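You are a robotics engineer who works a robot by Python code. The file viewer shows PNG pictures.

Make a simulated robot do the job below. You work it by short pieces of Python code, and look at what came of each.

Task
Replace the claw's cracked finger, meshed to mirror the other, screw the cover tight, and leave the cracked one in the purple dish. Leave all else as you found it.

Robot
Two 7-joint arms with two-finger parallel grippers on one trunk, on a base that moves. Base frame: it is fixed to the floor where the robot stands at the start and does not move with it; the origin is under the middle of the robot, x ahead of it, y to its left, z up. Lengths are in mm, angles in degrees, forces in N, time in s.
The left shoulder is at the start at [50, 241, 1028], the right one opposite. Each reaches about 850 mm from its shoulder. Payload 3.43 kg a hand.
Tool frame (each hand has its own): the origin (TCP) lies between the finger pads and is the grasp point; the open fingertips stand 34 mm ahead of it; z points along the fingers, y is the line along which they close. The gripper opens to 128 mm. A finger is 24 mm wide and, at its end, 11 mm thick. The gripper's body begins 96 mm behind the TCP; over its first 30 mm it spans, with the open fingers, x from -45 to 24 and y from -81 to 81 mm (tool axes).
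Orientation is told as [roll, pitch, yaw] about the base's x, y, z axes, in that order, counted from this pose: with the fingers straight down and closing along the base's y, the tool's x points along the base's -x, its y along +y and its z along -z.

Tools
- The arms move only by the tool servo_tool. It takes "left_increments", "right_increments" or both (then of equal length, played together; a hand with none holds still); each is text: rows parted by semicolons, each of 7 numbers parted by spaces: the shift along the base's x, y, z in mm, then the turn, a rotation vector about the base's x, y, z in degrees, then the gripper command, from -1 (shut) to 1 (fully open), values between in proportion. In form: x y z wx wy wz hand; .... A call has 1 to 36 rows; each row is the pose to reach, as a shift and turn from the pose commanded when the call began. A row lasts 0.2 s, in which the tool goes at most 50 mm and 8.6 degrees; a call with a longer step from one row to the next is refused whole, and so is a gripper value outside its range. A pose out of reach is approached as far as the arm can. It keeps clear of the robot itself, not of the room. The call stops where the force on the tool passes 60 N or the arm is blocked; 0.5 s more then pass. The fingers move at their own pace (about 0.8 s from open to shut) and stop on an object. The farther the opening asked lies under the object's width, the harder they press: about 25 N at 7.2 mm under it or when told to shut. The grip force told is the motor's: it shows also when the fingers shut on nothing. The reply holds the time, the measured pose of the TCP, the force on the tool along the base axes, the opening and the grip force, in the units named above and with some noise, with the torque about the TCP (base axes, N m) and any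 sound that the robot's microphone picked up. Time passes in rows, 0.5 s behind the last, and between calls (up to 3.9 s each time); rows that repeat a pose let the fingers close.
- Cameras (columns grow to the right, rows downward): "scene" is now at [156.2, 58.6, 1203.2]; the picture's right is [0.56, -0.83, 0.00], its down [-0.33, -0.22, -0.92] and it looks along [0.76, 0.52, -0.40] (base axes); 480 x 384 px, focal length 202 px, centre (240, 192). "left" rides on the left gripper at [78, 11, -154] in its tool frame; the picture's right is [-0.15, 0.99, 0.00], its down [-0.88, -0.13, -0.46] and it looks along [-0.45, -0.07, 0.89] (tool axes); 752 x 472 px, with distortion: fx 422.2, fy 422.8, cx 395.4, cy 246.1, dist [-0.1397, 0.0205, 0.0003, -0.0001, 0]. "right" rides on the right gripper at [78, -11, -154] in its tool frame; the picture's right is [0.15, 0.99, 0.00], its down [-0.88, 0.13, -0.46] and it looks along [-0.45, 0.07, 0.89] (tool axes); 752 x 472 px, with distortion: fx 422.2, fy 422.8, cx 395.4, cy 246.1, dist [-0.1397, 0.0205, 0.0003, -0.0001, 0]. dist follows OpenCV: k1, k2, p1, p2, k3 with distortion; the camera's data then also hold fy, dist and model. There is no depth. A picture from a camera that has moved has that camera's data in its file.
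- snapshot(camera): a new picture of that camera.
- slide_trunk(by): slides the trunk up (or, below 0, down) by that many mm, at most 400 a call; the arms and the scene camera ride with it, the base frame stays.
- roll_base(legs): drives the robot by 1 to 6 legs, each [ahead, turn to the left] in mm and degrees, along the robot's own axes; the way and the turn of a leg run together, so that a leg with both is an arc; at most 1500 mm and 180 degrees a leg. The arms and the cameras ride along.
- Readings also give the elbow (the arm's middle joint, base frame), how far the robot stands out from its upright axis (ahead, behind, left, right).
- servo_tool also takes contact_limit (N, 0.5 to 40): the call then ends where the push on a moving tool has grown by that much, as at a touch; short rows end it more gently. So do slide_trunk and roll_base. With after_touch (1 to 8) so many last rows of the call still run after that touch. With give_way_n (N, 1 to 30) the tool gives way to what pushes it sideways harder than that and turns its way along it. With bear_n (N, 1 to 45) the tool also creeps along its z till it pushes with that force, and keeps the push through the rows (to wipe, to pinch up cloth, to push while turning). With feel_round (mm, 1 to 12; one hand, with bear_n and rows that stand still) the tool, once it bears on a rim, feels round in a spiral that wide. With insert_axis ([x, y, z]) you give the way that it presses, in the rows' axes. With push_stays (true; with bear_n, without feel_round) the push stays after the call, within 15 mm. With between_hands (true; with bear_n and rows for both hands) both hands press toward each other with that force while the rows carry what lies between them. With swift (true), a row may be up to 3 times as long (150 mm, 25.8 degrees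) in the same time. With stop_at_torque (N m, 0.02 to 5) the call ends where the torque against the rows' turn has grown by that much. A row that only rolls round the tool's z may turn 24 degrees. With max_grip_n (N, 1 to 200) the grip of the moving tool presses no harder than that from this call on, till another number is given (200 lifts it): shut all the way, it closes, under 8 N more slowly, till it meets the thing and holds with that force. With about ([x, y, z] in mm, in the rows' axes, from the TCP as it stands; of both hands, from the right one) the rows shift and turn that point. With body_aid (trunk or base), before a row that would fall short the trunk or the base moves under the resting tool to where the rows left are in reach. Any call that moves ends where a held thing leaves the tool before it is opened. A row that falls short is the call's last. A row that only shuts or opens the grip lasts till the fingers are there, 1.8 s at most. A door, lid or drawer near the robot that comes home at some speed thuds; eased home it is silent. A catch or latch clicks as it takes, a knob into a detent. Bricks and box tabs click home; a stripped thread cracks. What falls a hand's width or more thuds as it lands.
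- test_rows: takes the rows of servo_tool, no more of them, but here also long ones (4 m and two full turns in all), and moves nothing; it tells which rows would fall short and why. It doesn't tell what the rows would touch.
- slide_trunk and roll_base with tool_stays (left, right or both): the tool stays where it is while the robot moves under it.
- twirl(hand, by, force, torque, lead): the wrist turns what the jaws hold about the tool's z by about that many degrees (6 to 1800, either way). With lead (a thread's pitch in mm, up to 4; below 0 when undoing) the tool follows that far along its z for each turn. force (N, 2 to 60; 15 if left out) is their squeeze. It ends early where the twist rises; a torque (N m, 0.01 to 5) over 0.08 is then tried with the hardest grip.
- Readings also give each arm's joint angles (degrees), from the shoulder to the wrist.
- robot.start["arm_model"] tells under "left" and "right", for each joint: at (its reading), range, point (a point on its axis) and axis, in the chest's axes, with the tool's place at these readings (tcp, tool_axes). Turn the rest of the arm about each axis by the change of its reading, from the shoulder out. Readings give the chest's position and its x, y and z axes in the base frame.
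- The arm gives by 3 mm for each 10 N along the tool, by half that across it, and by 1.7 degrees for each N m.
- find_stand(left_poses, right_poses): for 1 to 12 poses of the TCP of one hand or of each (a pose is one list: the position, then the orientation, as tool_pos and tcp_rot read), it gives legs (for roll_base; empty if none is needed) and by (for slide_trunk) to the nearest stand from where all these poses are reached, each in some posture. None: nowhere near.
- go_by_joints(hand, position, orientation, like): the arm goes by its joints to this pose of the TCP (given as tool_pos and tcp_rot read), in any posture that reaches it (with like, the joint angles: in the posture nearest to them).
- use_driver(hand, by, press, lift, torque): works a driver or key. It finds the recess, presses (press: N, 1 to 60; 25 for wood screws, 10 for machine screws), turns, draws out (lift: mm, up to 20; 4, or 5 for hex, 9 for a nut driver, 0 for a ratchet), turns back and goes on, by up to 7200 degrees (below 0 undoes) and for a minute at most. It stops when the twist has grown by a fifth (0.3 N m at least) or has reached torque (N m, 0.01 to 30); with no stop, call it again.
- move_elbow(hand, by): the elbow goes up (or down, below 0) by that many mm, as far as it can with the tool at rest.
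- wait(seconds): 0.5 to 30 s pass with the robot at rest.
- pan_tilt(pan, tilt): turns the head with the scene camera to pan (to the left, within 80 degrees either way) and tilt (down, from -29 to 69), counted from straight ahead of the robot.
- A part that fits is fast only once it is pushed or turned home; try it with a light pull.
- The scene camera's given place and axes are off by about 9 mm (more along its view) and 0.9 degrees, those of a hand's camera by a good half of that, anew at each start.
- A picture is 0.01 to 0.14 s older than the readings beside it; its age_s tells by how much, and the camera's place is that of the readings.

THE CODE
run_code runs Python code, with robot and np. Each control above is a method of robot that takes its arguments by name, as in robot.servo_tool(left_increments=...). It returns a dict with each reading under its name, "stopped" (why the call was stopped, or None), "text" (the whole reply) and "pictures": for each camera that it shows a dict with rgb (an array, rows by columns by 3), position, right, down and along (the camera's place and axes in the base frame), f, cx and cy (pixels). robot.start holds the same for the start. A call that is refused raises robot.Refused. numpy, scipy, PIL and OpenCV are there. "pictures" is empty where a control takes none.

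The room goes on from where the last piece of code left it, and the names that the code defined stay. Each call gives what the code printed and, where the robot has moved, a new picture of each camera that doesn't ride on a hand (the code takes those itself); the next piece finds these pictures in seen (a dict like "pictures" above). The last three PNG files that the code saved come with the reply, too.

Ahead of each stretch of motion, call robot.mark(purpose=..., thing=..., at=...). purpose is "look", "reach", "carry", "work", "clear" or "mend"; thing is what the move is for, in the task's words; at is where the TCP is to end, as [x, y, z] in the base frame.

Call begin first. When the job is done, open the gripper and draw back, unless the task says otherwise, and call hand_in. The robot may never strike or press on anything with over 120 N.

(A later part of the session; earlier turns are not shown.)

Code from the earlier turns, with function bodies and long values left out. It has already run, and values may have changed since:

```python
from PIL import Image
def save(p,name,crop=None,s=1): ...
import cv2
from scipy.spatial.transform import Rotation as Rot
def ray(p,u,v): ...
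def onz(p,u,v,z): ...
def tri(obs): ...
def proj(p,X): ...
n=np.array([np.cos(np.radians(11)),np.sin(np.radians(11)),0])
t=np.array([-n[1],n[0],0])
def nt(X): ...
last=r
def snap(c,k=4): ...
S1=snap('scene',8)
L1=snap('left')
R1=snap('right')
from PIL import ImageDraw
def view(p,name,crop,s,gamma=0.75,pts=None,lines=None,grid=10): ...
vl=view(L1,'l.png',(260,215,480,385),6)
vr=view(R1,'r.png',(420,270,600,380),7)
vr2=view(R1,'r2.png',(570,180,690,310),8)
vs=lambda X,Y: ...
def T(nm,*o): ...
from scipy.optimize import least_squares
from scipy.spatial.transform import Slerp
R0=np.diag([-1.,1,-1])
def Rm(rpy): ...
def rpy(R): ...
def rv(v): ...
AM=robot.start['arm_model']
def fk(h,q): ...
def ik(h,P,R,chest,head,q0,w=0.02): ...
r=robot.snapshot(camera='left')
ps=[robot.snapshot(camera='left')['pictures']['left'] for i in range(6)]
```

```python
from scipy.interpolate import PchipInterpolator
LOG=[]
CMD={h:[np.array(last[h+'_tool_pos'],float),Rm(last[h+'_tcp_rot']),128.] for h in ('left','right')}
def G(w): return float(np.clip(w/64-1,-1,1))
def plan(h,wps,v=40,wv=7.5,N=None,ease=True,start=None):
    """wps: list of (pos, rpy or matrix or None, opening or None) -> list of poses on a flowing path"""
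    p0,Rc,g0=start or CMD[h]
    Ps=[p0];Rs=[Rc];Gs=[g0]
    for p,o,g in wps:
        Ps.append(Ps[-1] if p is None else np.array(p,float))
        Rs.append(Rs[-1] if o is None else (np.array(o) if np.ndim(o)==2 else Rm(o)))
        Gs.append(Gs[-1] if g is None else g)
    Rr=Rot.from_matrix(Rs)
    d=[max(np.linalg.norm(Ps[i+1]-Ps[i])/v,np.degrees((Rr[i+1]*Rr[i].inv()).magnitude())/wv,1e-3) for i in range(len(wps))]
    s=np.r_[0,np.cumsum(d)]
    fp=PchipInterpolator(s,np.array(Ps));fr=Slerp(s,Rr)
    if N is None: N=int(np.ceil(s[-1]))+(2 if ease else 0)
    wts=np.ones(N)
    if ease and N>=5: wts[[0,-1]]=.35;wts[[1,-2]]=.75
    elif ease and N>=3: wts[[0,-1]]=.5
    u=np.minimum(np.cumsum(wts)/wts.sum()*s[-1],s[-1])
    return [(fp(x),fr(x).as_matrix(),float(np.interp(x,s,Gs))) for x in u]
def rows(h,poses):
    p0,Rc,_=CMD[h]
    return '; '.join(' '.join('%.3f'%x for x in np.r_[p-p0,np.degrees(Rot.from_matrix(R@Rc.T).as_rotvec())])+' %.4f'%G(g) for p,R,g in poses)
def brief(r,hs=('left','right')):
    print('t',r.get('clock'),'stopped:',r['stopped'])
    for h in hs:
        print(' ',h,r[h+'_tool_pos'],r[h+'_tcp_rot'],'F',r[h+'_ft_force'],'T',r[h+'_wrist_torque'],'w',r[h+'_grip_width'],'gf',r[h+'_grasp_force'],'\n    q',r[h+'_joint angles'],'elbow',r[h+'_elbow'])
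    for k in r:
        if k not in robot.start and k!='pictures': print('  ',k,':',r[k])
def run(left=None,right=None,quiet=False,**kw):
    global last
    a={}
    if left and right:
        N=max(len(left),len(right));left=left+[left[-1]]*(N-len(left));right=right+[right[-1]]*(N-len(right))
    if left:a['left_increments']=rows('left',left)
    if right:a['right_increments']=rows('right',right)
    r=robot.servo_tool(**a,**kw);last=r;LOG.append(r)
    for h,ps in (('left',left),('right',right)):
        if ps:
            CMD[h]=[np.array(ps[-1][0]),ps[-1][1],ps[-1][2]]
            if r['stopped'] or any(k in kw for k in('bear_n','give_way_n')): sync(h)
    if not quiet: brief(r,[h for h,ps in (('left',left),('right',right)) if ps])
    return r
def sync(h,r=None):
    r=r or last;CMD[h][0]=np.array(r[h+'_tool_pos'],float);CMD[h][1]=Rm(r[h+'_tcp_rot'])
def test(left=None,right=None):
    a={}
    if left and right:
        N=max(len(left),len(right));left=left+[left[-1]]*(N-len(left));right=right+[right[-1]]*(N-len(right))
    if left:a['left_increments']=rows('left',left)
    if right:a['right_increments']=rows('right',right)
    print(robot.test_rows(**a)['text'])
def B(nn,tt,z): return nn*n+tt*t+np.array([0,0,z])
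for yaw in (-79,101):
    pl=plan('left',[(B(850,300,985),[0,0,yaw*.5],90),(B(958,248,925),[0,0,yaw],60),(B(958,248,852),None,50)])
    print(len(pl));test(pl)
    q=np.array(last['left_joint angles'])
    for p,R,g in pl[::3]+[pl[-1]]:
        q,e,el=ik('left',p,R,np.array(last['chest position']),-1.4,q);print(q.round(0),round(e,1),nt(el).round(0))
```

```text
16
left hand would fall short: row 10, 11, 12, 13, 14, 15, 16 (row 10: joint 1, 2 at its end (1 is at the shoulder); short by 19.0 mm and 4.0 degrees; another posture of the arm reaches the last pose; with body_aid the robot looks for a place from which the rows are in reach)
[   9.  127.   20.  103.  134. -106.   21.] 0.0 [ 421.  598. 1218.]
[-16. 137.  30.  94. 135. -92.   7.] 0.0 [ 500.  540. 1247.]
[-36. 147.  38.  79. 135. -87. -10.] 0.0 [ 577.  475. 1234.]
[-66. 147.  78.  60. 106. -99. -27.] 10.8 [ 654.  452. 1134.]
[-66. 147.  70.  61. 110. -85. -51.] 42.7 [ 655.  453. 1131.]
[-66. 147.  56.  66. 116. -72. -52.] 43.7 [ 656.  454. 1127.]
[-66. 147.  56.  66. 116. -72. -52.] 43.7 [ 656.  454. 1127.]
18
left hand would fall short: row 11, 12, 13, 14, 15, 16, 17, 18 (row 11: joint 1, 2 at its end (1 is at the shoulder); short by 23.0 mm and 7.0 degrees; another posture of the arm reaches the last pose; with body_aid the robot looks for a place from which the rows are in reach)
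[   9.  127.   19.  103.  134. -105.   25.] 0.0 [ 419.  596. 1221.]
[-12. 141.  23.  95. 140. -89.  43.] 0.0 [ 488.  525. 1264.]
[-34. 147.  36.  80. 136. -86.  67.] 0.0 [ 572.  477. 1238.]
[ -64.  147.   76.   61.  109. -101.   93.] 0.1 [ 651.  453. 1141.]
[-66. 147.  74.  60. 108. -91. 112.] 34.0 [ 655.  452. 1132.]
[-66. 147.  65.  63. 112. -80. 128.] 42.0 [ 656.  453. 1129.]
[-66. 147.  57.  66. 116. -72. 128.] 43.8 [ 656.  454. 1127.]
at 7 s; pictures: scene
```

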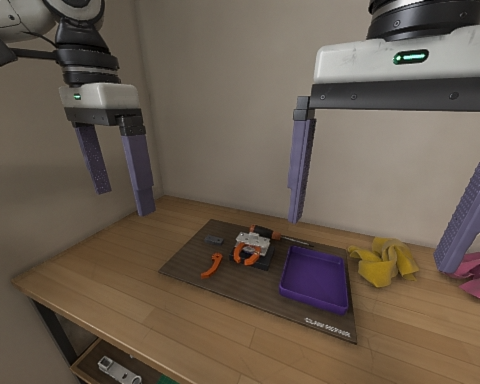

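```python
ch=np.array(last['chest position'])
for q0 in ([115,25,-75,60,110,-100,0],[115,25,75,60,-110,-100,0],[115,25,-75,60,-70,100,0],[90,25,-45,60,130,-100,0],[70,10,-20,60,160,-100,0]):
    print(q0)
    for P_,y in [(B(850,300,985),-35),(B(958,248,925),-79),(B(958,248,852),-79)]:
        q,e,el=ik('left',P_,Rm([0,0,y]),ch,-1.4,np.array(q0,float));print('  ',q.round(0),round(e,1),nt(el).round(0))
qa=np.array(last['left_joint angles'])
qb,e,el=ik('left',B(850,300,985),Rm([0,0,-35]),ch,-1.4,np.array([115,25,-75,60,110,-100,0.]))
for a in np.linspace(0,1,9):
    p,R,pts=fk('left',qa+(qb-qa)*a);C=rv([0,0,-1.4])
    print(nt(C@p+ch).round(0),rpy(C@R).round(0),'el',nt(C@pts[3]+ch).round(0),'wr',nt(C@pts[5]+ch).round(0))
```

```text
[115, 25, -75, 60, 110, -100, 0]
   [ 111.   41.  -87.   73.  101. -110.    1.] 0.0 [ 644.  492. 1115.]
   [ 103.   14.  -92.   25.   94. -102.  -67.] 0.1 [ 681.  346. 1096.]
   [ 97.  19. -92.  36.  94. -95. -61.] 0.0 [ 687.  375. 1061.]
[115, 25, 75, 60, -110, -100, 0]
   [ 135.  -23.  132.   73. -135.  -87.  -67.] 0.0 [ 564.  206. 1225.]
   [ 103.  -10.   93.   25.  -96. -102.  -92.] 0.0 [ 664.  257. 1098.]
   [ 97. -16.  95.  36. -97. -94. -98.] 0.0 [ 659.  228. 1065.]
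[115, 25, -75, 60, -70, 100, 0]
   [ 103.   42.  -74.   78.  -87.  115. -172.] 15.9 [ 651.  493. 1086.]
   [104.  14. -94.  25. -84. 102. 113.] 0.0 [ 681.  346. 1098.]
   [ 97.  19. -95.  36. -84.  94. 119.] 0.0 [ 686.  375. 1064.]
[90, 25, -45, 60, 130, -100, 0]
   [ 104.   40.  -76.   73.   94. -115.    2.] 0.0 [ 653.  487. 1093.]
   [ 102.   14.  -85.   25.   87. -104.  -67.] 0.1 [ 682.  346. 1091.]
   [ 94.  19. -84.  36.  86. -97. -61.] 0.0 [ 688.  375. 1050.]
[70, 10, -20, 60, 160, -100, 0]
   [ 104.   40.  -76.   73.   94. -115.    2.] 0.0 [ 653.  487. 1093.]
   [ 102.   14.  -84.   25.   87. -104.  -67.] 0.1 [ 682.  346. 1091.]
   [ 93.  19. -82.  36.  84. -98. -61.] 0.0 [ 688.  374. 1048.]
[ 650.  454. 1081.] [ 0.  0. -1.] el [ 412.  604. 1212.] wr [ 650.  454. 1317.]
[ 662.  500. 1058.] [-10.  -3.   4.] el [ 403.  638. 1156.] wr [ 654.  542. 1290.]
[ 682.  520. 1020.] [-19.  -4.   5.] el [ 415.  657. 1099.] wr [ 673.  599. 1242.]
[710. 512. 981.] [-26.  -5.   2.] el [ 447.  659. 1050.] wr [ 709.  617. 1192.]
[744. 478. 950.] [-30.  -5.  -3.] el [ 492.  645. 1019.] wr [ 757.  596. 1154.]
[777. 430. 934.] [-29.  -5. -11.] el [ 544.  619. 1011.] wr [ 804.  542. 1140.]
[805. 377. 935.] [-24.  -5. -21.] el [ 592.  582. 1026.] wr [ 840.  466. 1151.]
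[829. 331. 952.] [-14.  -3. -29.] el [ 628.  539. 1063.] wr [ 856.  382. 1181.]
[850. 300. 985.] [ -0.   0. -35.] el [ 644.  492. 1115.] wr [ 850.  300. 1221.]
at 7 s; pictures: none, as the robot has not moved
```

```python
Pt=B(840,330,1025)
qb,e,el=ik('left',Pt,Rm([0,0,-15]),ch,-1.4,np.array([120,25,-95,60,110,-100,0.]));print(qb,e)
robot.mark(purpose="reach",thing="screwdriver",at=B(958,248,852).round(0).tolist())
r=robot.go_by_joints(hand='left',position=Pt.tolist(),orientation=[0,0,-15],like=qb.round(1).tolist());last=r;LOG.append(r)
brief(r);print(r['chest position'])
CMD['left']=[Pt,Rm([0,0,-15]),128.]
SN=[]
def hs(h,k=4):
    p=snap(h,k);p['h']=h;p['tp']=np.array(last[h+'_tool_pos']);p['tr']=np.array(last[h+'_tcp_rot']);p['w']=last[h+'_grip_width'];SN.append(p);return p
L2=hs('left');save(L2,'l.png',s=1.6)
```

```text
[ 123.46   42.83 -100.97   71.66  109.65 -109.02   16.16] 0.0054759696992992225
t 11.3 stopped: None
  left [762.5, 484.1, 1026.1] [0.0, -0.2, -15.0] F [-0.6, -0.5, -0.1] T [0.0, -0.02, 0.04] w 128.2 gf 0.2 
    q [120.7, 43.3, -96.1, 71.9, 107.0, -110.9, 17.1] elbow [518.1, 615.3, 1145.8]
  right [619.2, 223.7, 1105.6] [0.0, -0.1, -1.5] F [-0.1, -0.3, -0.2] T [-0.03, -0.01, -0.01] w 128.0 gf 0.1 
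    q [124.1, -2.0, -73.7, 66.0, 117.9, -115.0, 79.4] elbow [547.4, -34.8, 1205.6]
[247.7, 182.4, 1027.5]
at 11 s; pictures: scene, l.png
```

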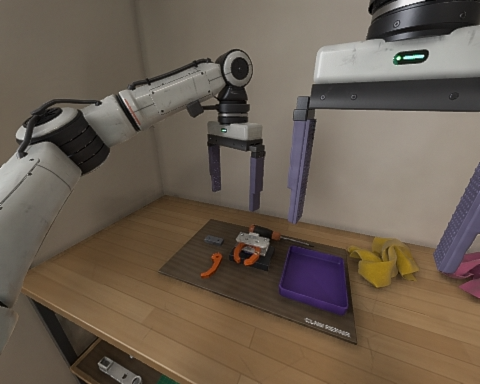

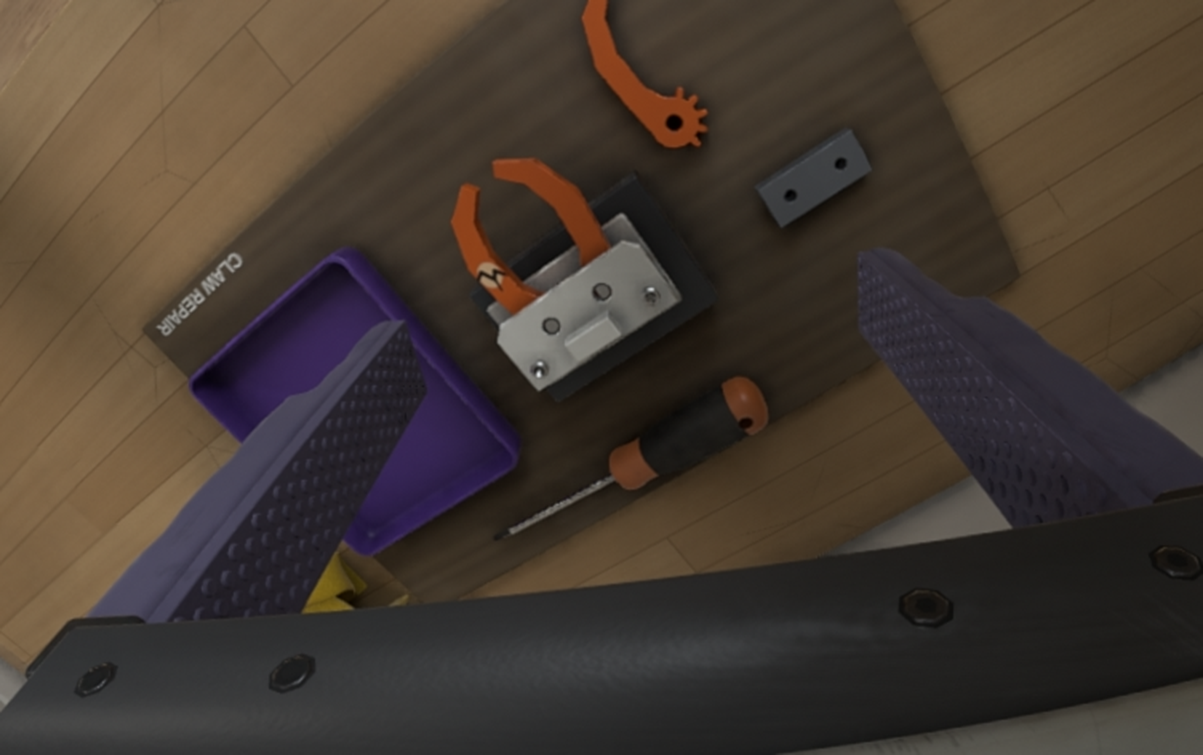

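```python
v2=view(L2,'a.png',(270,85,460,255),7)
v2b=view(L2,'b.png',(295,220,495,350),6)
v2c=view(L2,'c.png',(350,0,560,150),6)
```

```text
at 11 s; pictures: a.png, b.png, c.png
```

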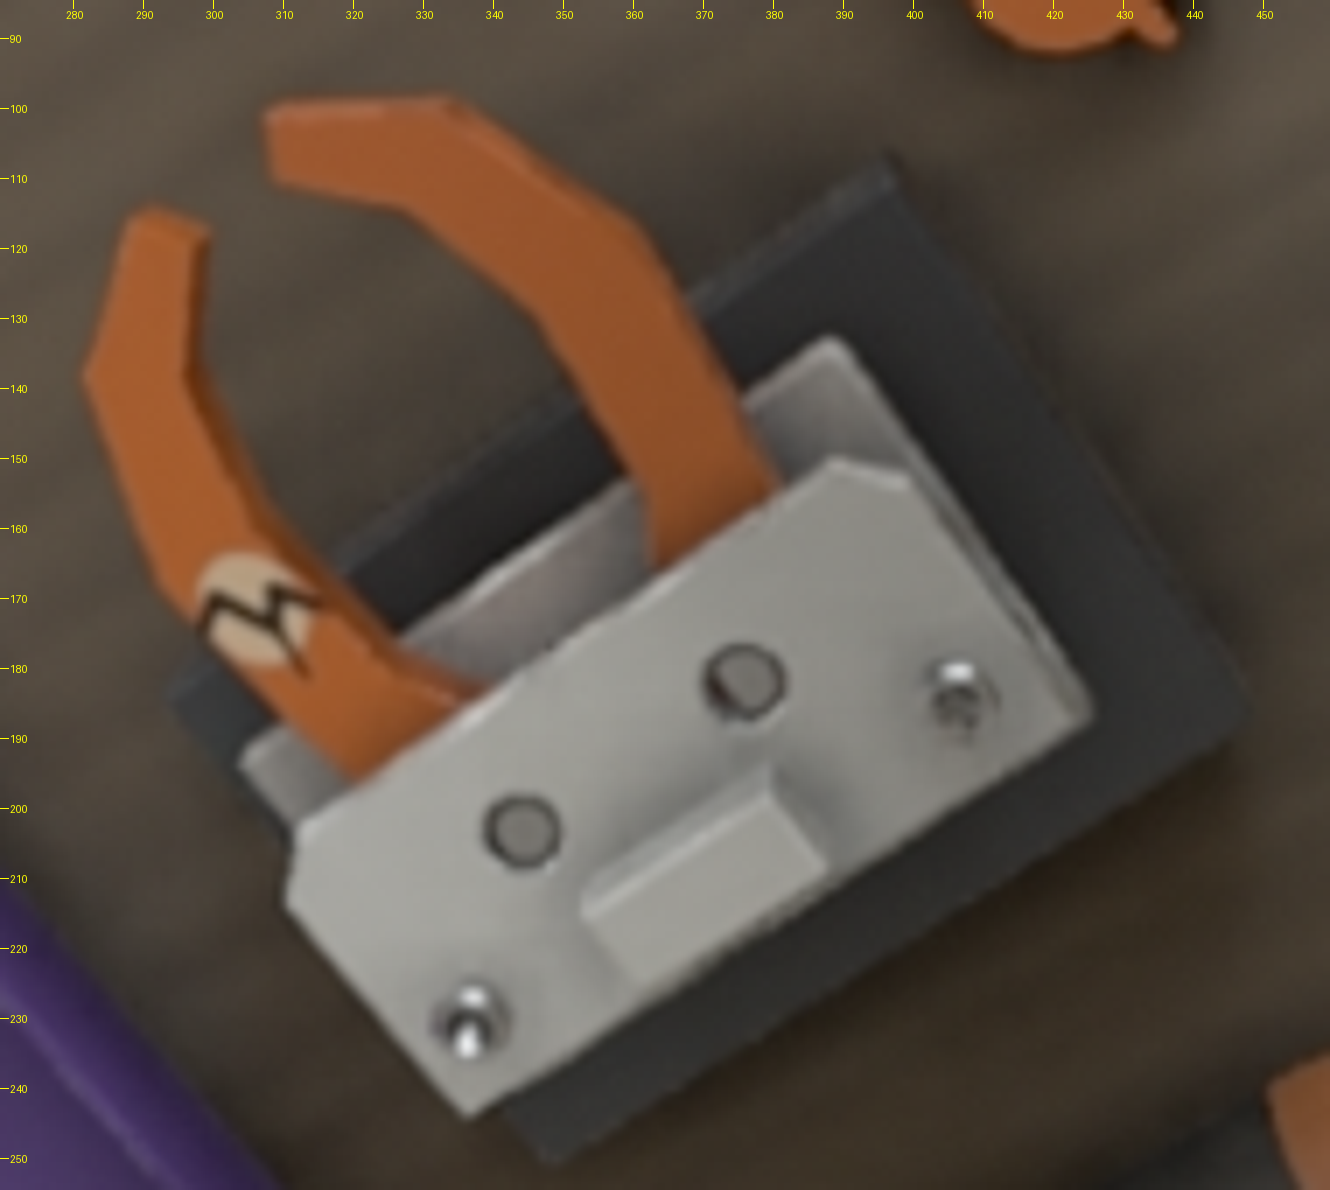

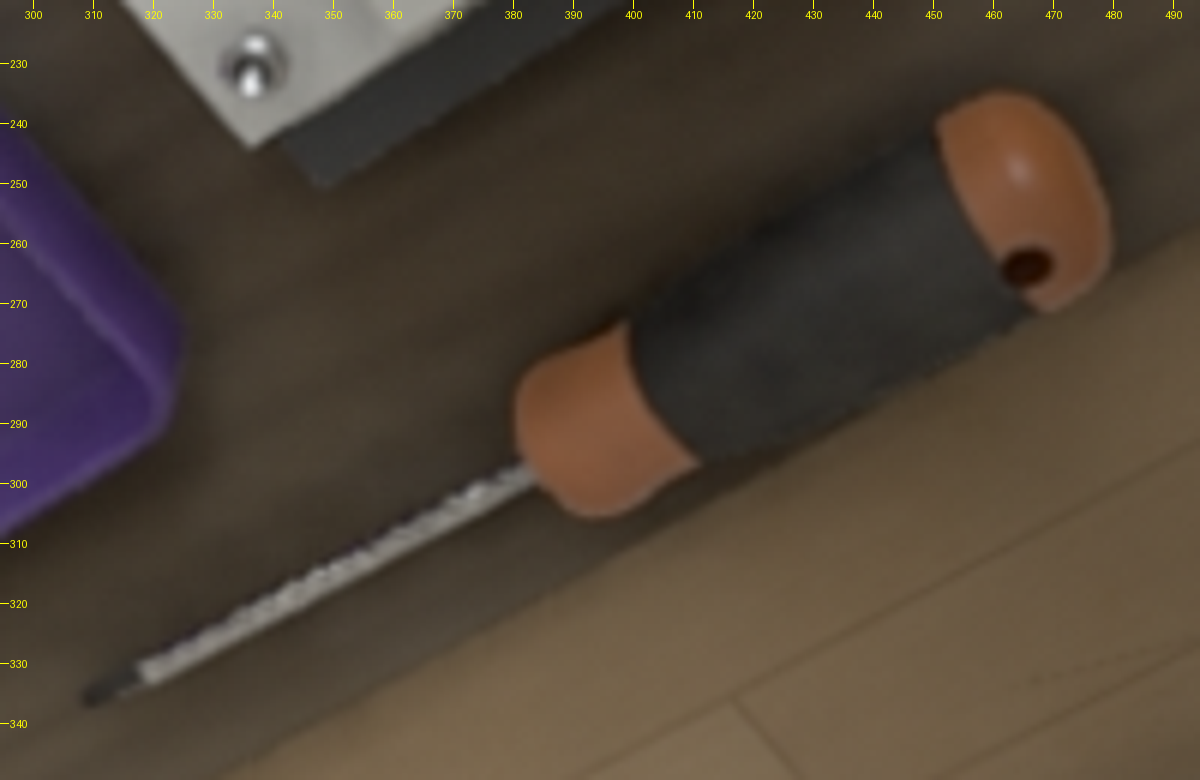

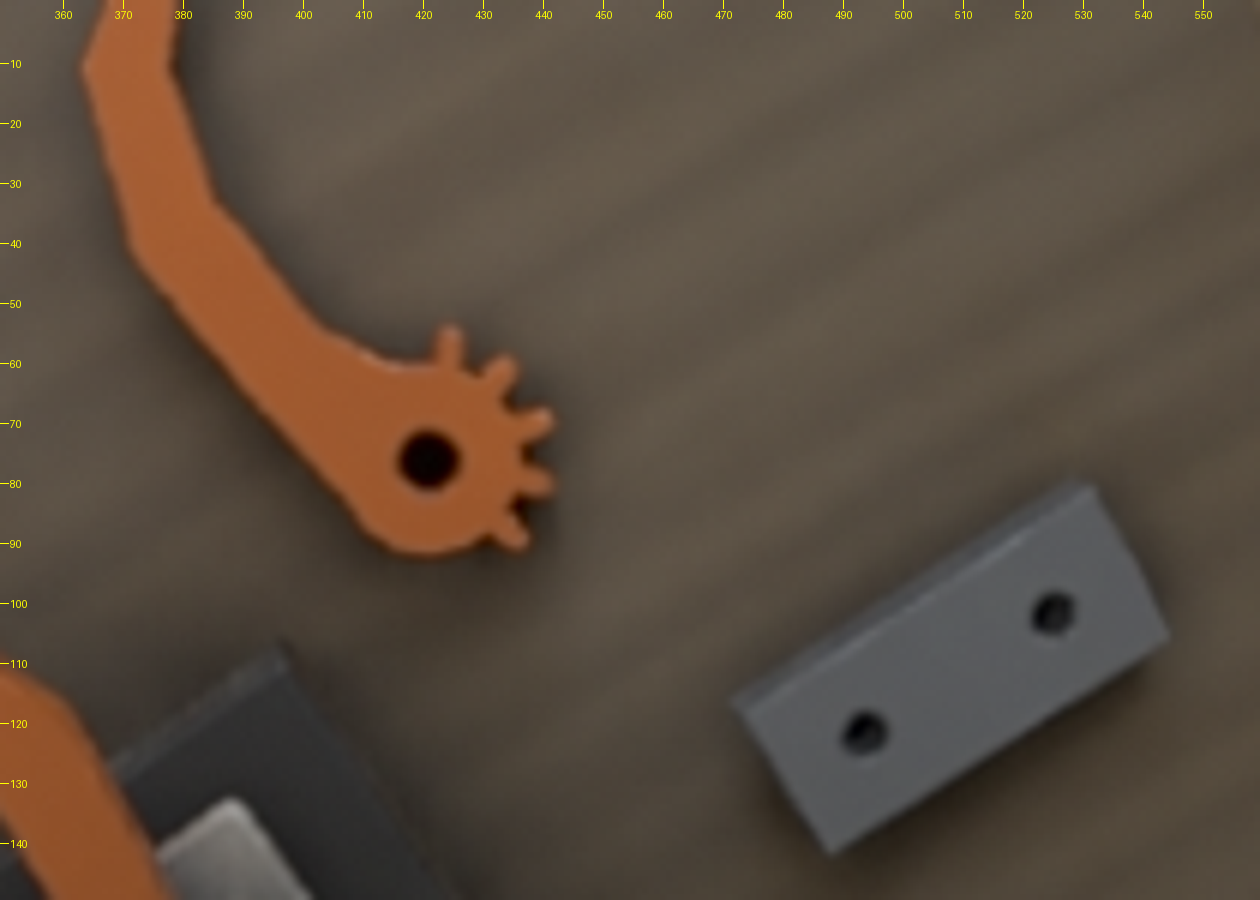

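```python
T('spare hole',vl(718,414),v2c(429,461));T('blk1',vl(978,628),v2c(864,733));T('blk2',vl(1122,584),v2c(1053,613))
T('pinL',vl(441,845),v2(744,682));T('pinR',vl(297,884),v2(522,832));T('scrL',vl(559,877),v2(962,700))
run(plan('left',[(B(900,295,965),[0,0,-45],90)]))
L3=hs('left');save(L3,'l.png',s=1.6)
```

```text
spare hole [725.9  522.14 823.1 ] nt [812.19 374.04 823.1 ] [0.92, 0.92]
blk1 [782.04 564.18 826.8 ] nt [875.32 404.59 826.8 ] [0.87, 0.87]
blk2 [776.21 593.67 827.06] nt [875.22 434.65 827.06] [0.8, 0.8]
pinL [777.56 461.5  875.96] nt [851.33 304.65 875.96] [0.94, 0.94]
pinR [784.1  431.43 874.28] nt [852.01 273.89 874.28] [0.98, 0.98]
scrL [788.3  481.98 876.74] nt [865.78 322.71 876.74] [1.27, 1.27]
t 13.5 stopped: None
  left [826.8, 459.6, 965.2] [0.2, -0.3, -44.9] F [-0.3, 0.0, -0.1] T [-0.01, 0.0, -0.02] w 89.2 gf 0.0 
    q [111.9, 33.8, -97.0, 58.5, 102.9, -103.7, -18.3] elbow [559.5, 575.0, 1124.6]
   left joints allow a turn about the tool's z of : [150.0, -190.0]
at 13 s; pictures: scene, l.png
```

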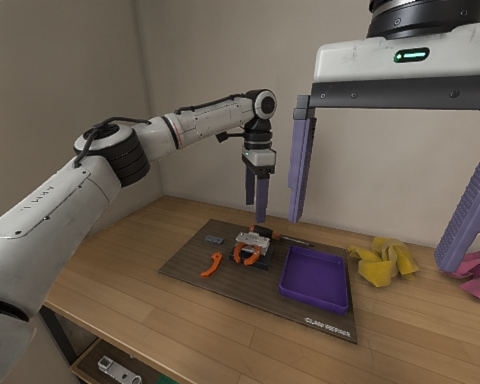

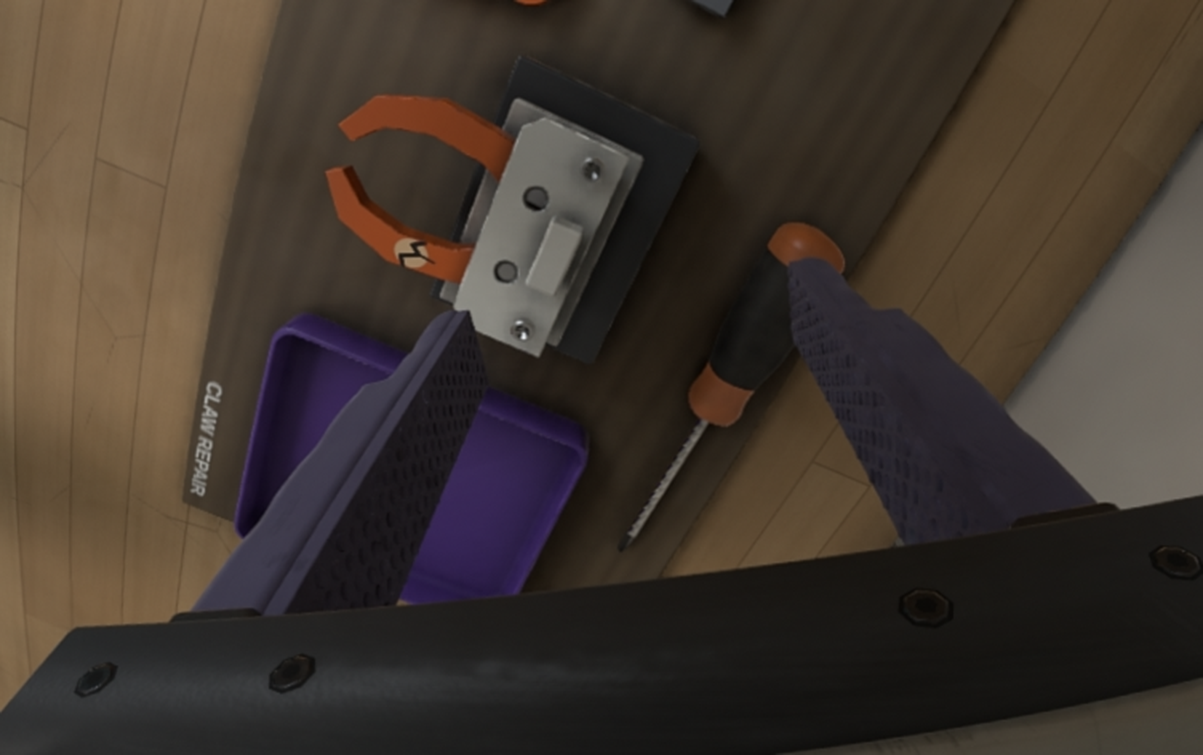

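```python
run(plan('left',[(B(958,248,915),[0,0,-79],60)]))
L4=hs('left');save(L4,'l.png',s=1.6)
R2=hs('right');save(R2,'r.png',s=1.6)
v3=view(L3,'a.png',(270,55,420,230),7)
```

```text
t 15.5 stopped: None
  left [893.1, 425.7, 914.4] [0.1, 0.2, -79.1] F [0.1, 0.9, 1.2] T [0.05, -0.02, 0.05] w 59.0 gf 0.0 
    q [103.6, 15.5, -97.7, 28.4, 99.7, -99.6, -64.8] elbow [602.3, 476.3, 1097.0]
   left joints allow a turn about the tool's z of : [100.0, -240.0]
at 16 s; pictures: scene, l.png, r.png, a.png
```

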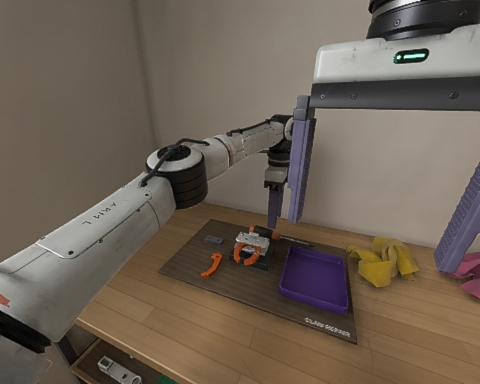

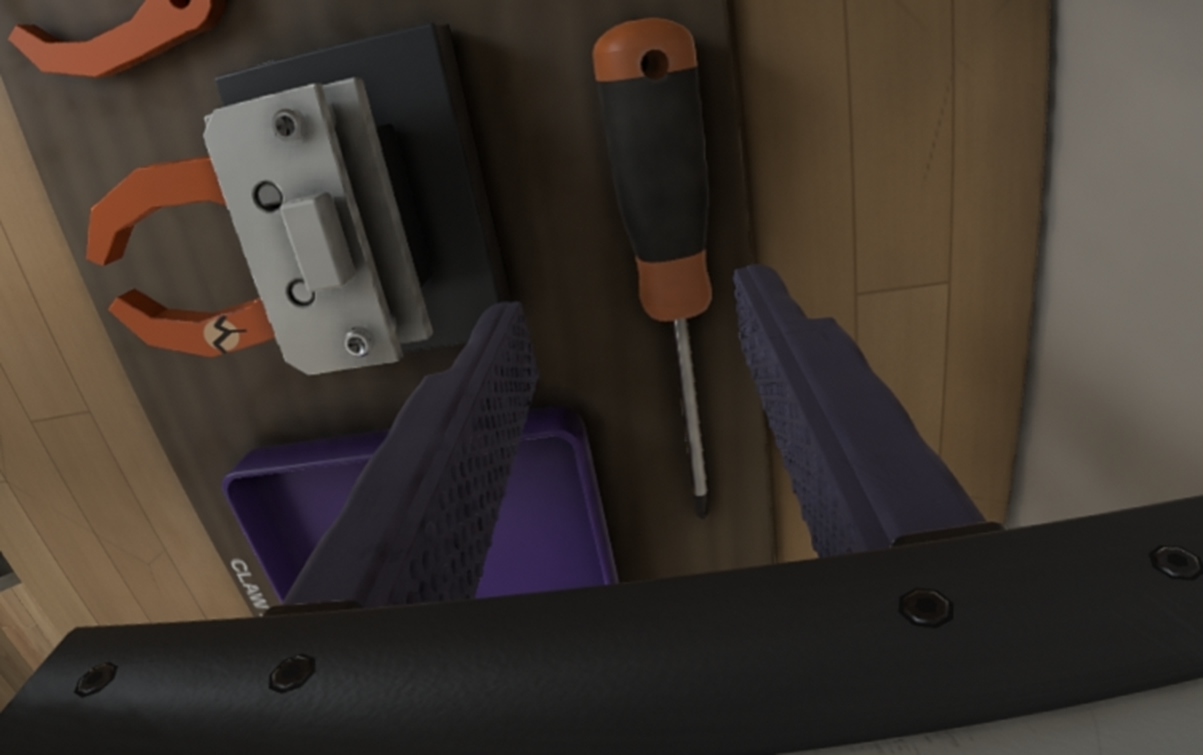

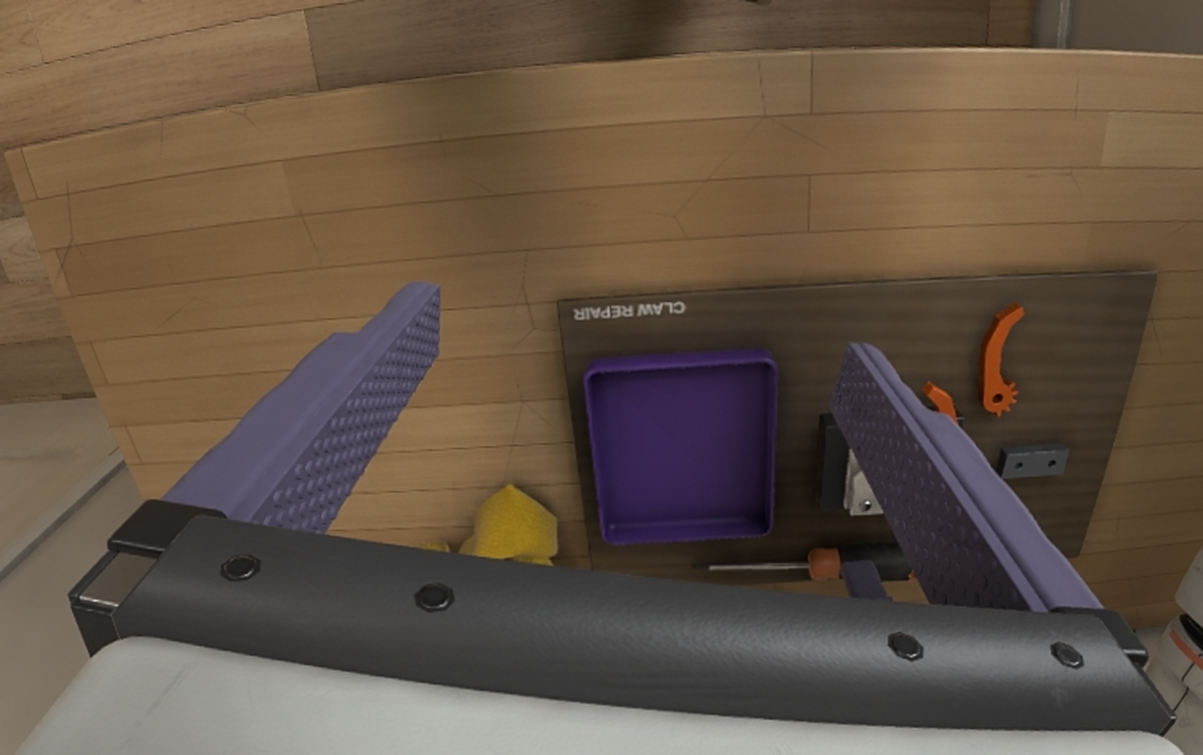

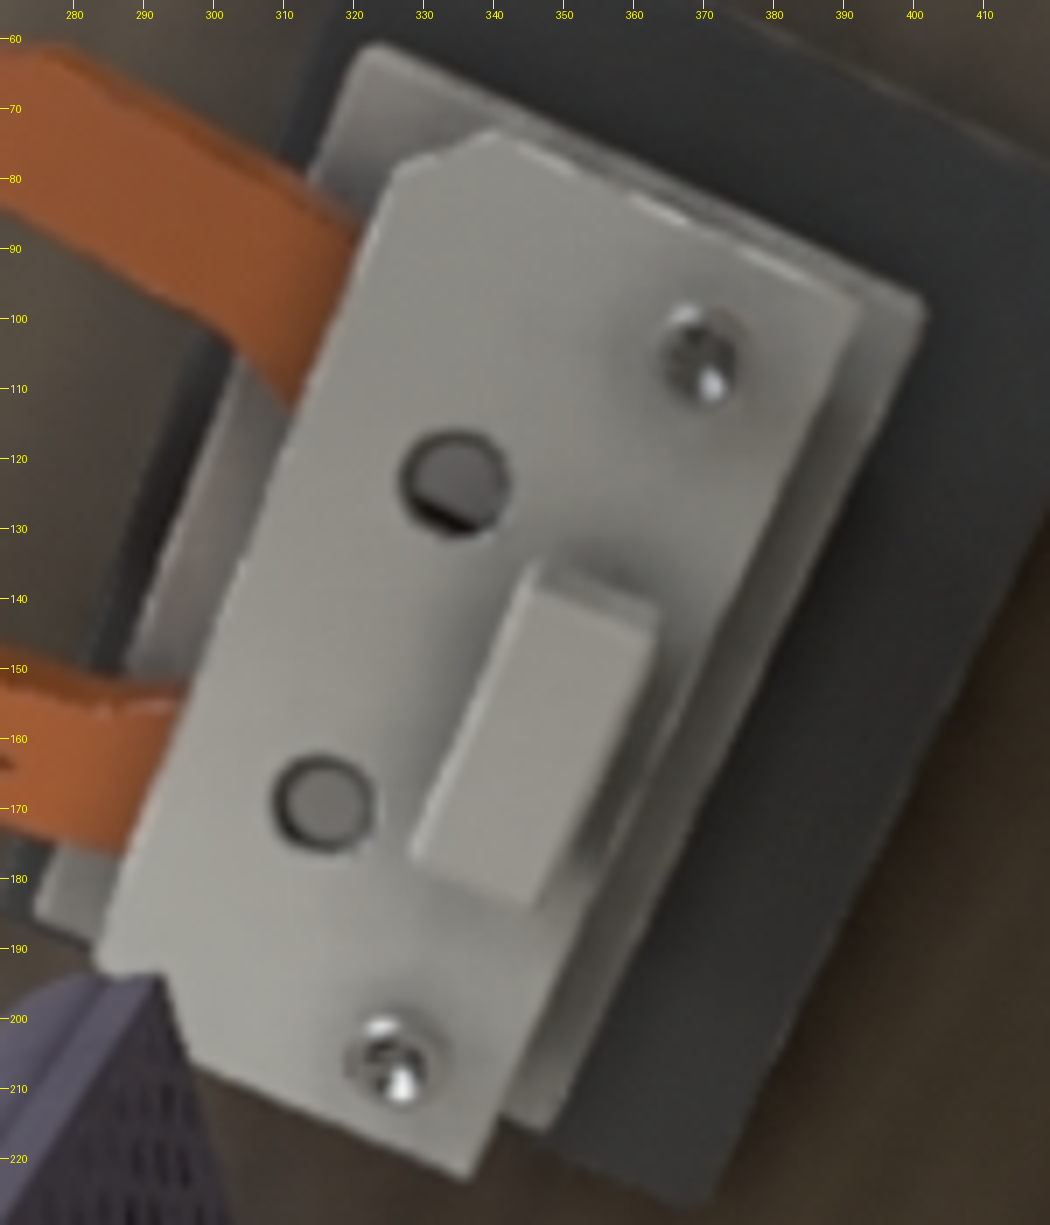

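```python
v4=view(L4,'a.png',(115,40,285,245),6)
v4b=view(L4,'b.png',(300,0,520,335),4,grid=20)
v3b=view(L3,'c.png',(370,130,540,350),5)
for p in [L2,L3,L4,R2]:
    Rt=Rm(p['tr']);print(Rt.T@(p['position']-p['tp']),(Rt.T@np.array([p['right'],p['down'],p['along']]).T).T.ravel()*100)
```

```text
[  77.95   12.41 -152.87] [-14.47  98.95   0.06 -88.09 -12.85 -45.55 -45.07  -6.65  89.03]
[  78.31   11.07 -152.87] [-14.65  98.92   0.21 -88.1  -12.95 -45.52 -45.    -6.85  89.03]
[  78.91    9.96 -151.61] [-14.74  98.91  -0.01 -87.99 -13.12 -45.67 -45.17  -6.73  88.96]
[  78.17  -11.16 -153.54] [ 14.6   98.93  -0.06 -88.1   12.99 -45.5  -45.     6.68  89.05]
at 16 s; pictures: a.png, b.png, c.png
```

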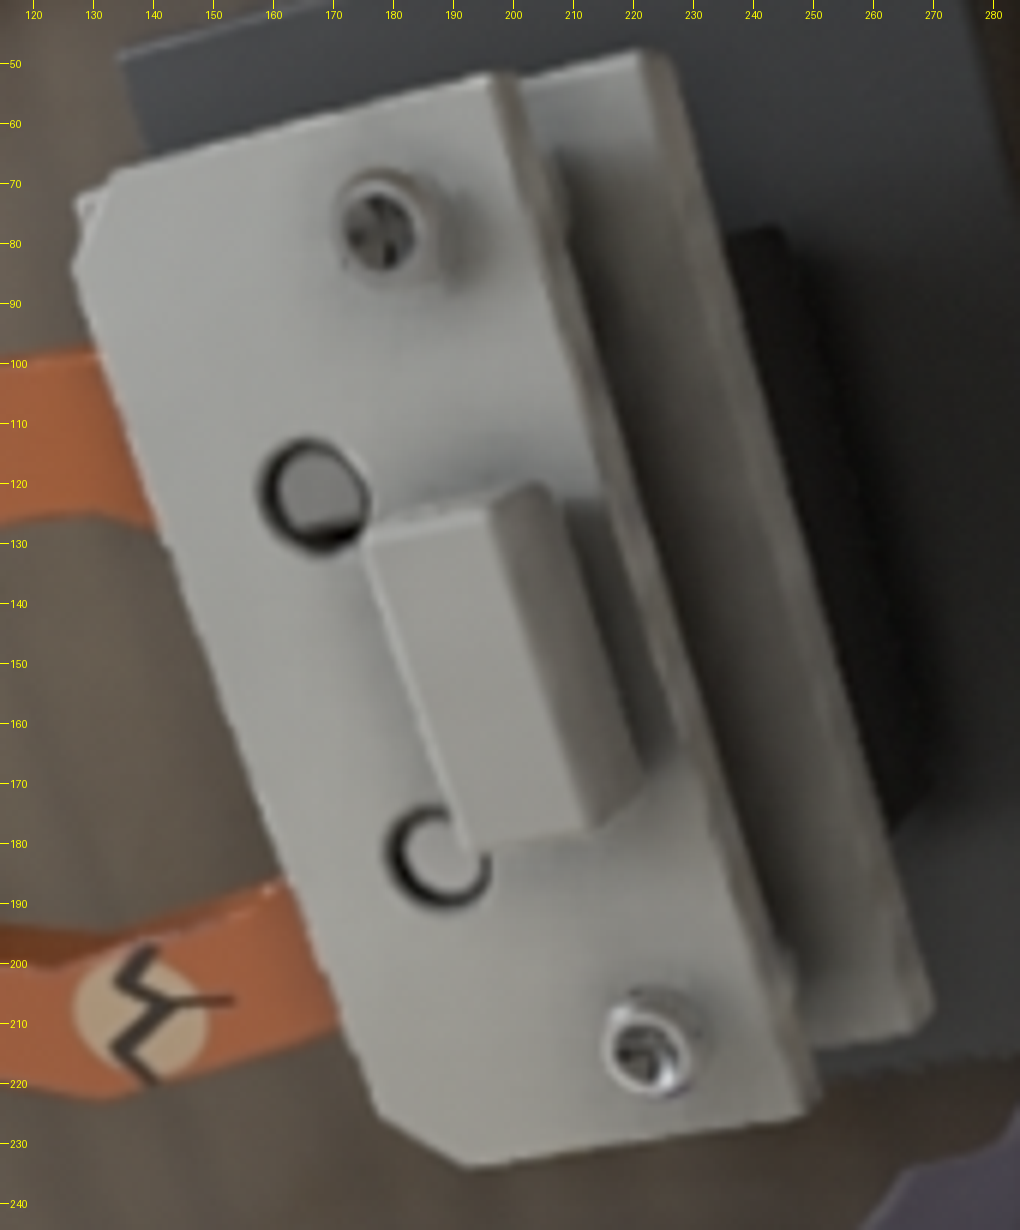

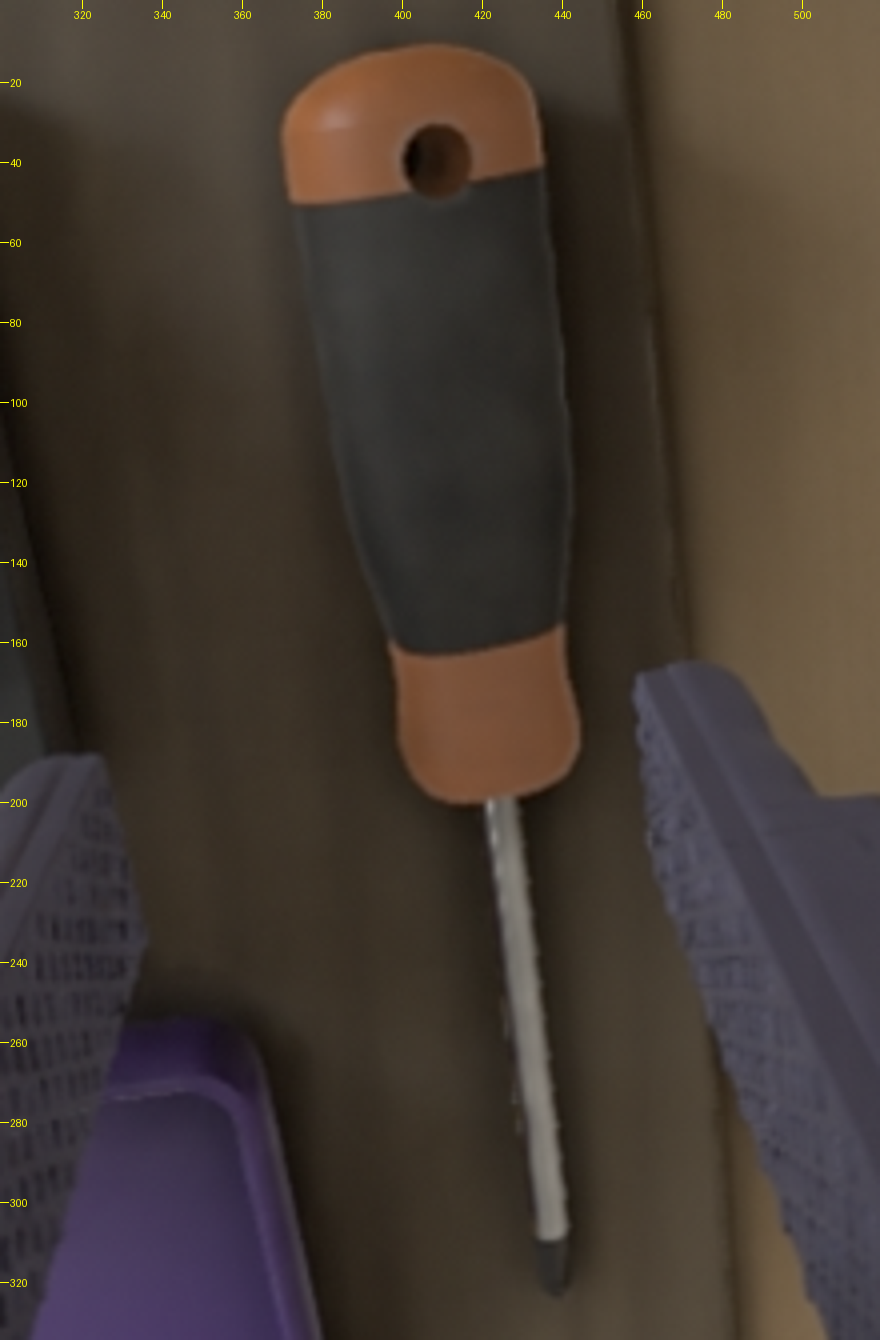

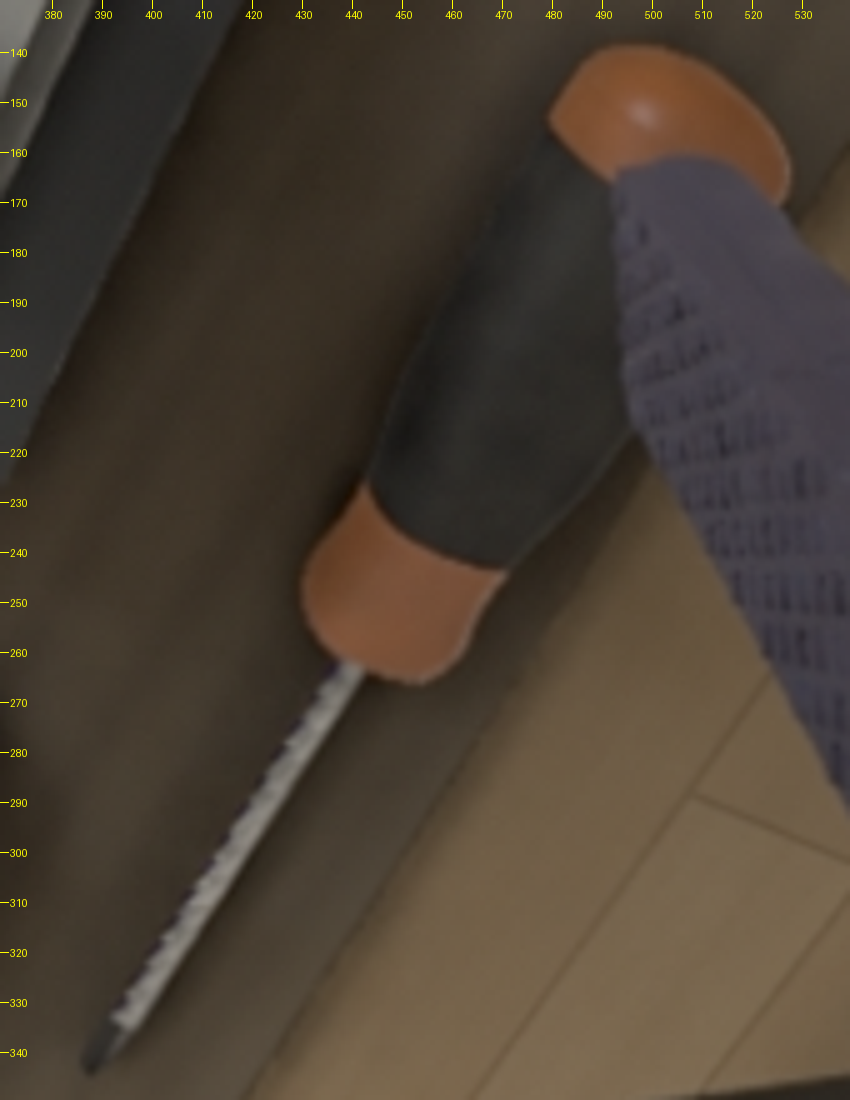

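```python
print(R1['position'],R2['position'],R1['along']*1000,R2['along']*1000,[l['right_tool_pos'] for l in LOG],[l['chest position'] for l in LOG])
L1.update(h='left',tp=np.array([551.5,570.0,1082.3]),tr=np.array([0,0,-1.4]),w=128.2);R1.update(h='right',tp=np.array([619.0,223.7,1105.6]),tr=np.array([0,-0.1,-1.5]),w=128.)
f16=lambda p:(lambda X,Y:(p,X/1.6-.5,Y/1.6-.5))
OB={
'pinL':[vl(441,845),v2(744,682),v3(455,484),v4(314,496)],
'pinR':[vl(297,884),v2(522,832),v3(324,804),v4(437,857)],
'spare':[vl(718,414),v2c(429,461)],
'b1':[vl(978,628),v2c(864,733)],'b2':[vl(1122,584),v2c(1053,613)],
'covBR':[v2(468,1118),v3(469,1180),v4(806,1114)],
'ribFR':[v2(581,914),v3(412,858)],
'ribBL':[v2(828,866),v3(651,630),v4(489,516)],
'crack':[v2(272,627),v4(170,1005),f16(L3)(417,256)],
'tip':[v2b(82,702),v3b(88,1077),v4b(557,1297)],
'black':[v2b(142,674),v3b(124,1024),v4b(553,1240)],
'hang':[v2b(1027,267),v4b(437,161)],
'wood':[v2b(733,699),v3b(690,794),f16(L4)(857.5,294)],
'scrR':[v3(393,1068),v4(648,1054)],
'scrL':[v3(699,362),v4(379,231)],
}
MOUNT={'left':(np.array([78,11.4,-154.]),np.array([[-.1465,.9892,0],[-.8807,-.1304,-.4554],[-.4505,-.0667,.8903]]).T),
       'right':(np.array([78,-11.4,-154.]),np.array([[.1465,.9892,0],[-.8807,.1304,-.4554],[-.4505,.0667,.8903]]).T)}
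def cal(p,x,mode='cam'):
    if mode=='cam':
        Rc=np.array([p['right'],p['down'],p['along']]).T;o=p['position']
    else:
        Rt=Rm(p['tr']);Rc=Rt@MOUNT[p['h']][1];o=p['tp']+Rt@MOUNT[p['h']][0]
    q=dict(p);q['position']=o+Rc@x[:3];Rn=Rc@rv(x[3:6]);q['right'],q['down'],q['along']=Rn.T
    return q
def BA(OB,mode):
    keys=list(OB);X0=np.array([tri(OB[k])[0] for k in keys])
    def f(z):
        res=[]
        for i,k in enumerate(keys):
            for p,u,v in OB[k]: res+=list(proj(cal(p,z[:6],mode),z[6+3*i:9+3*i])[0]-[u,v])
        return np.r_[np.array(res)/0.4,z[:3]/3.5,z[3:6]/0.35]
    s=least_squares(f,np.r_[np.zeros(6),X0.ravel()])
    sd=np.sqrt(np.diag(np.linalg.inv(s.jac.T@s.jac)))
    print(mode,'rms px',np.sqrt(np.mean(s.fun[:-6]**2))*.4,s.x[:6],sd[:6])
    return s.x[:6],{k:s.x[6+3*i:9+3*i] for i,k in enumerate(keys)}
for mode in('cam','tool'):
    x,X=BA(OB,mode)
    for k in X: print('  ',k,nt(X[k]))
    q=cal(L4,x,mode);Rt=Rm(L4['tr'])
    print('fingertips pred',proj(q,[L4['tp']+Rt@np.array([a,b*L4['w']/2,34]) for b in(-1,1) for a in (12,-12)]))
print(v4b(105,757)[1:],v4b(148,940)[1:],v4b(634,676)[1:])
```

```text
[ 540.4  214.6 1259. ] [ 540.6  214.5 1259. ] [ 452.9   54.9 -889.8] [ 453.1   55.  -889.7] [[619.2, 223.7, 1105.6], [619.2, 223.6, 1105.6], [619.3, 223.6, 1105.6]] [[247.7, 182.4, 1027.5], [247.2, 183.3, 1026.5], [247.8, 183.0, 1026.9]]
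cam rms px 0.3168739825114576 [ 1.93  4.19  3.01  0.59  0.02 -0.48] [0.51 1.71 3.11 0.1  0.1  0.1 ]
   pinL [855.74 304.6  868.86]
   pinR [856.06 273.98 868.63]
   spare [814.56 374.83 817.98]
   b1 [878.43 406.12 820.19]
   b2 [878.03 436.51 820.66]
   covBR [881.21 246.57 868.43]
   ribFR [864.83 276.77 879.53]
   ribBL [875.09 302.   878.6 ]
   crack [822.01 263.3  862.79]
   tip [973.36 126.62 810.25]
   black [973.79 140.73 811.16]
   hang [975.29 321.32 835.59]
   wood [1050.62  220.57  792.7 ]
   scrR [870.6  255.12 871.77]
   scrL [869.64 323.06 872.27]
fingertips pred [[328.79 196.22]
 [338.91 242.2 ]
 [455.57 179.26]
 [459.57 226.92]]
tool rms px 0.3153576771840875 [-1.11  6.98  5.18  0.14  0.23  0.29] [0.5  1.7  3.1  0.1  0.1  0.11]
   pinL [857.93 300.72 874.63]
   pinR [857.86 270.73 874.46]
   spare [819.27 370.46 821.74]
   b1 [883.05 400.83 824.83]
   b2 [883.11 431.05 825.13]
   covBR [882.25 243.83 875.01]
   ribFR [866.47 273.4  885.3 ]
   ribBL [876.81 298.06 884.7 ]
   crack [824.51 260.63 868.46]
   tip [971.47 125.88 820.06]
   black [972.   139.74 821.05]
   hang [974.81 315.74 845.87]
   wood [1046.62  217.9   806.45]
   scrR [871.97 252.38 878.12]
   scrL [871.68 318.65 878.06]
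fingertips pred [[329.46 184.58]
 [340.02 230.99]
 [456.26 165.92]
 [460.7  214.04]]
(325.75, 188.75) (336.5, 234.5) (458.0, 168.5)
at 16 s; pictures: none, as the robot has not moved
```

```python
for i in range(3):
    q=robot.snapshot(camera='left')['pictures']['left'];print(q['position'],q['along']*1000,q['age_s'])
print(L4['position'],L4['along']*1000)
def toolpose(p):
    Rc=np.array([p['right'],p['down'],p['along']]).T;Rt=Rot.from_matrix(Rc@MOUNT[p['h']][1].T).as_matrix()
    return p['position']-Rt@MOUNT[p['h']][0],Rt
L4b=hs('left',8)
for p in (L1,L2,L3,L4,L4b,R1,R2):
    a,b=toolpose(p);print(a,rpy(b),p['tp'],p['tr'])
g=lambda p:cv2.cvtColor(np.float32(p['rgb']),cv2.COLOR_RGB2GRAY)
print(cv2.phaseCorrelate(g(L4)[:200,100:450],g(L4b)[:200,100:450]))
vf4=view(L4b,'a.png',(280,150,520,270),5)
vf2=view(L2,'b.png',(220,180,290,260),10)
vf2b=view(L2,'c.png',(520,140,590,220),10)
```

```text
[ 887.8  504.5 1066.3] [  20.3 -452.9 -891.3] 0.097
[ 887.8  504.5 1066.3] [  20.3 -452.9 -891.3] 0.097
[ 887.8  504.5 1066.3] [  20.3 -452.9 -891.3] 0.097
[ 887.8  504.5 1066.3] [  20.3 -452.9 -891.3]
[ 551.59  570.31 1080.69] [ 0.04  0.   -1.41] [ 551.5  570.  1082.3] [ 0.   0.  -1.4]
[ 762.85  485.09 1024.98] [ -0.04  -0.2  -14.9 ] [ 762.5  484.1 1026.1] [  0.   -0.2 -15. ]
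[826.08 459.41 964.06] [  0.08  -0.27 -44.9 ] [826.8 459.6 965.2] [  0.2  -0.3 -44.9]
[891.47 426.1  912.12] [  0.09   0.12 -79.15] [893.1 425.7 914.4] [  0.1   0.2 -79.1]
[891.47 426.1  912.12] [  0.09   0.12 -79.15] [893.1 425.7 914.4] [  0.1   0.2 -79.1]
[ 618.82  223.96 1105.08] [ 0.01 -0.05 -1.51] [ 619.   223.7 1105.6] [ 0.  -0.1 -1.5]
[ 619.06  223.88 1105.1 ] [ 0.02 -0.07 -1.52] [ 619.3  223.6 1105.6] [ 0.  -0.1 -1.5]
((-0.014703131178436024, 0.0038716645014318374), 0.9962429320017496)
at 16 s; pictures: a.png, b.png, c.png
```

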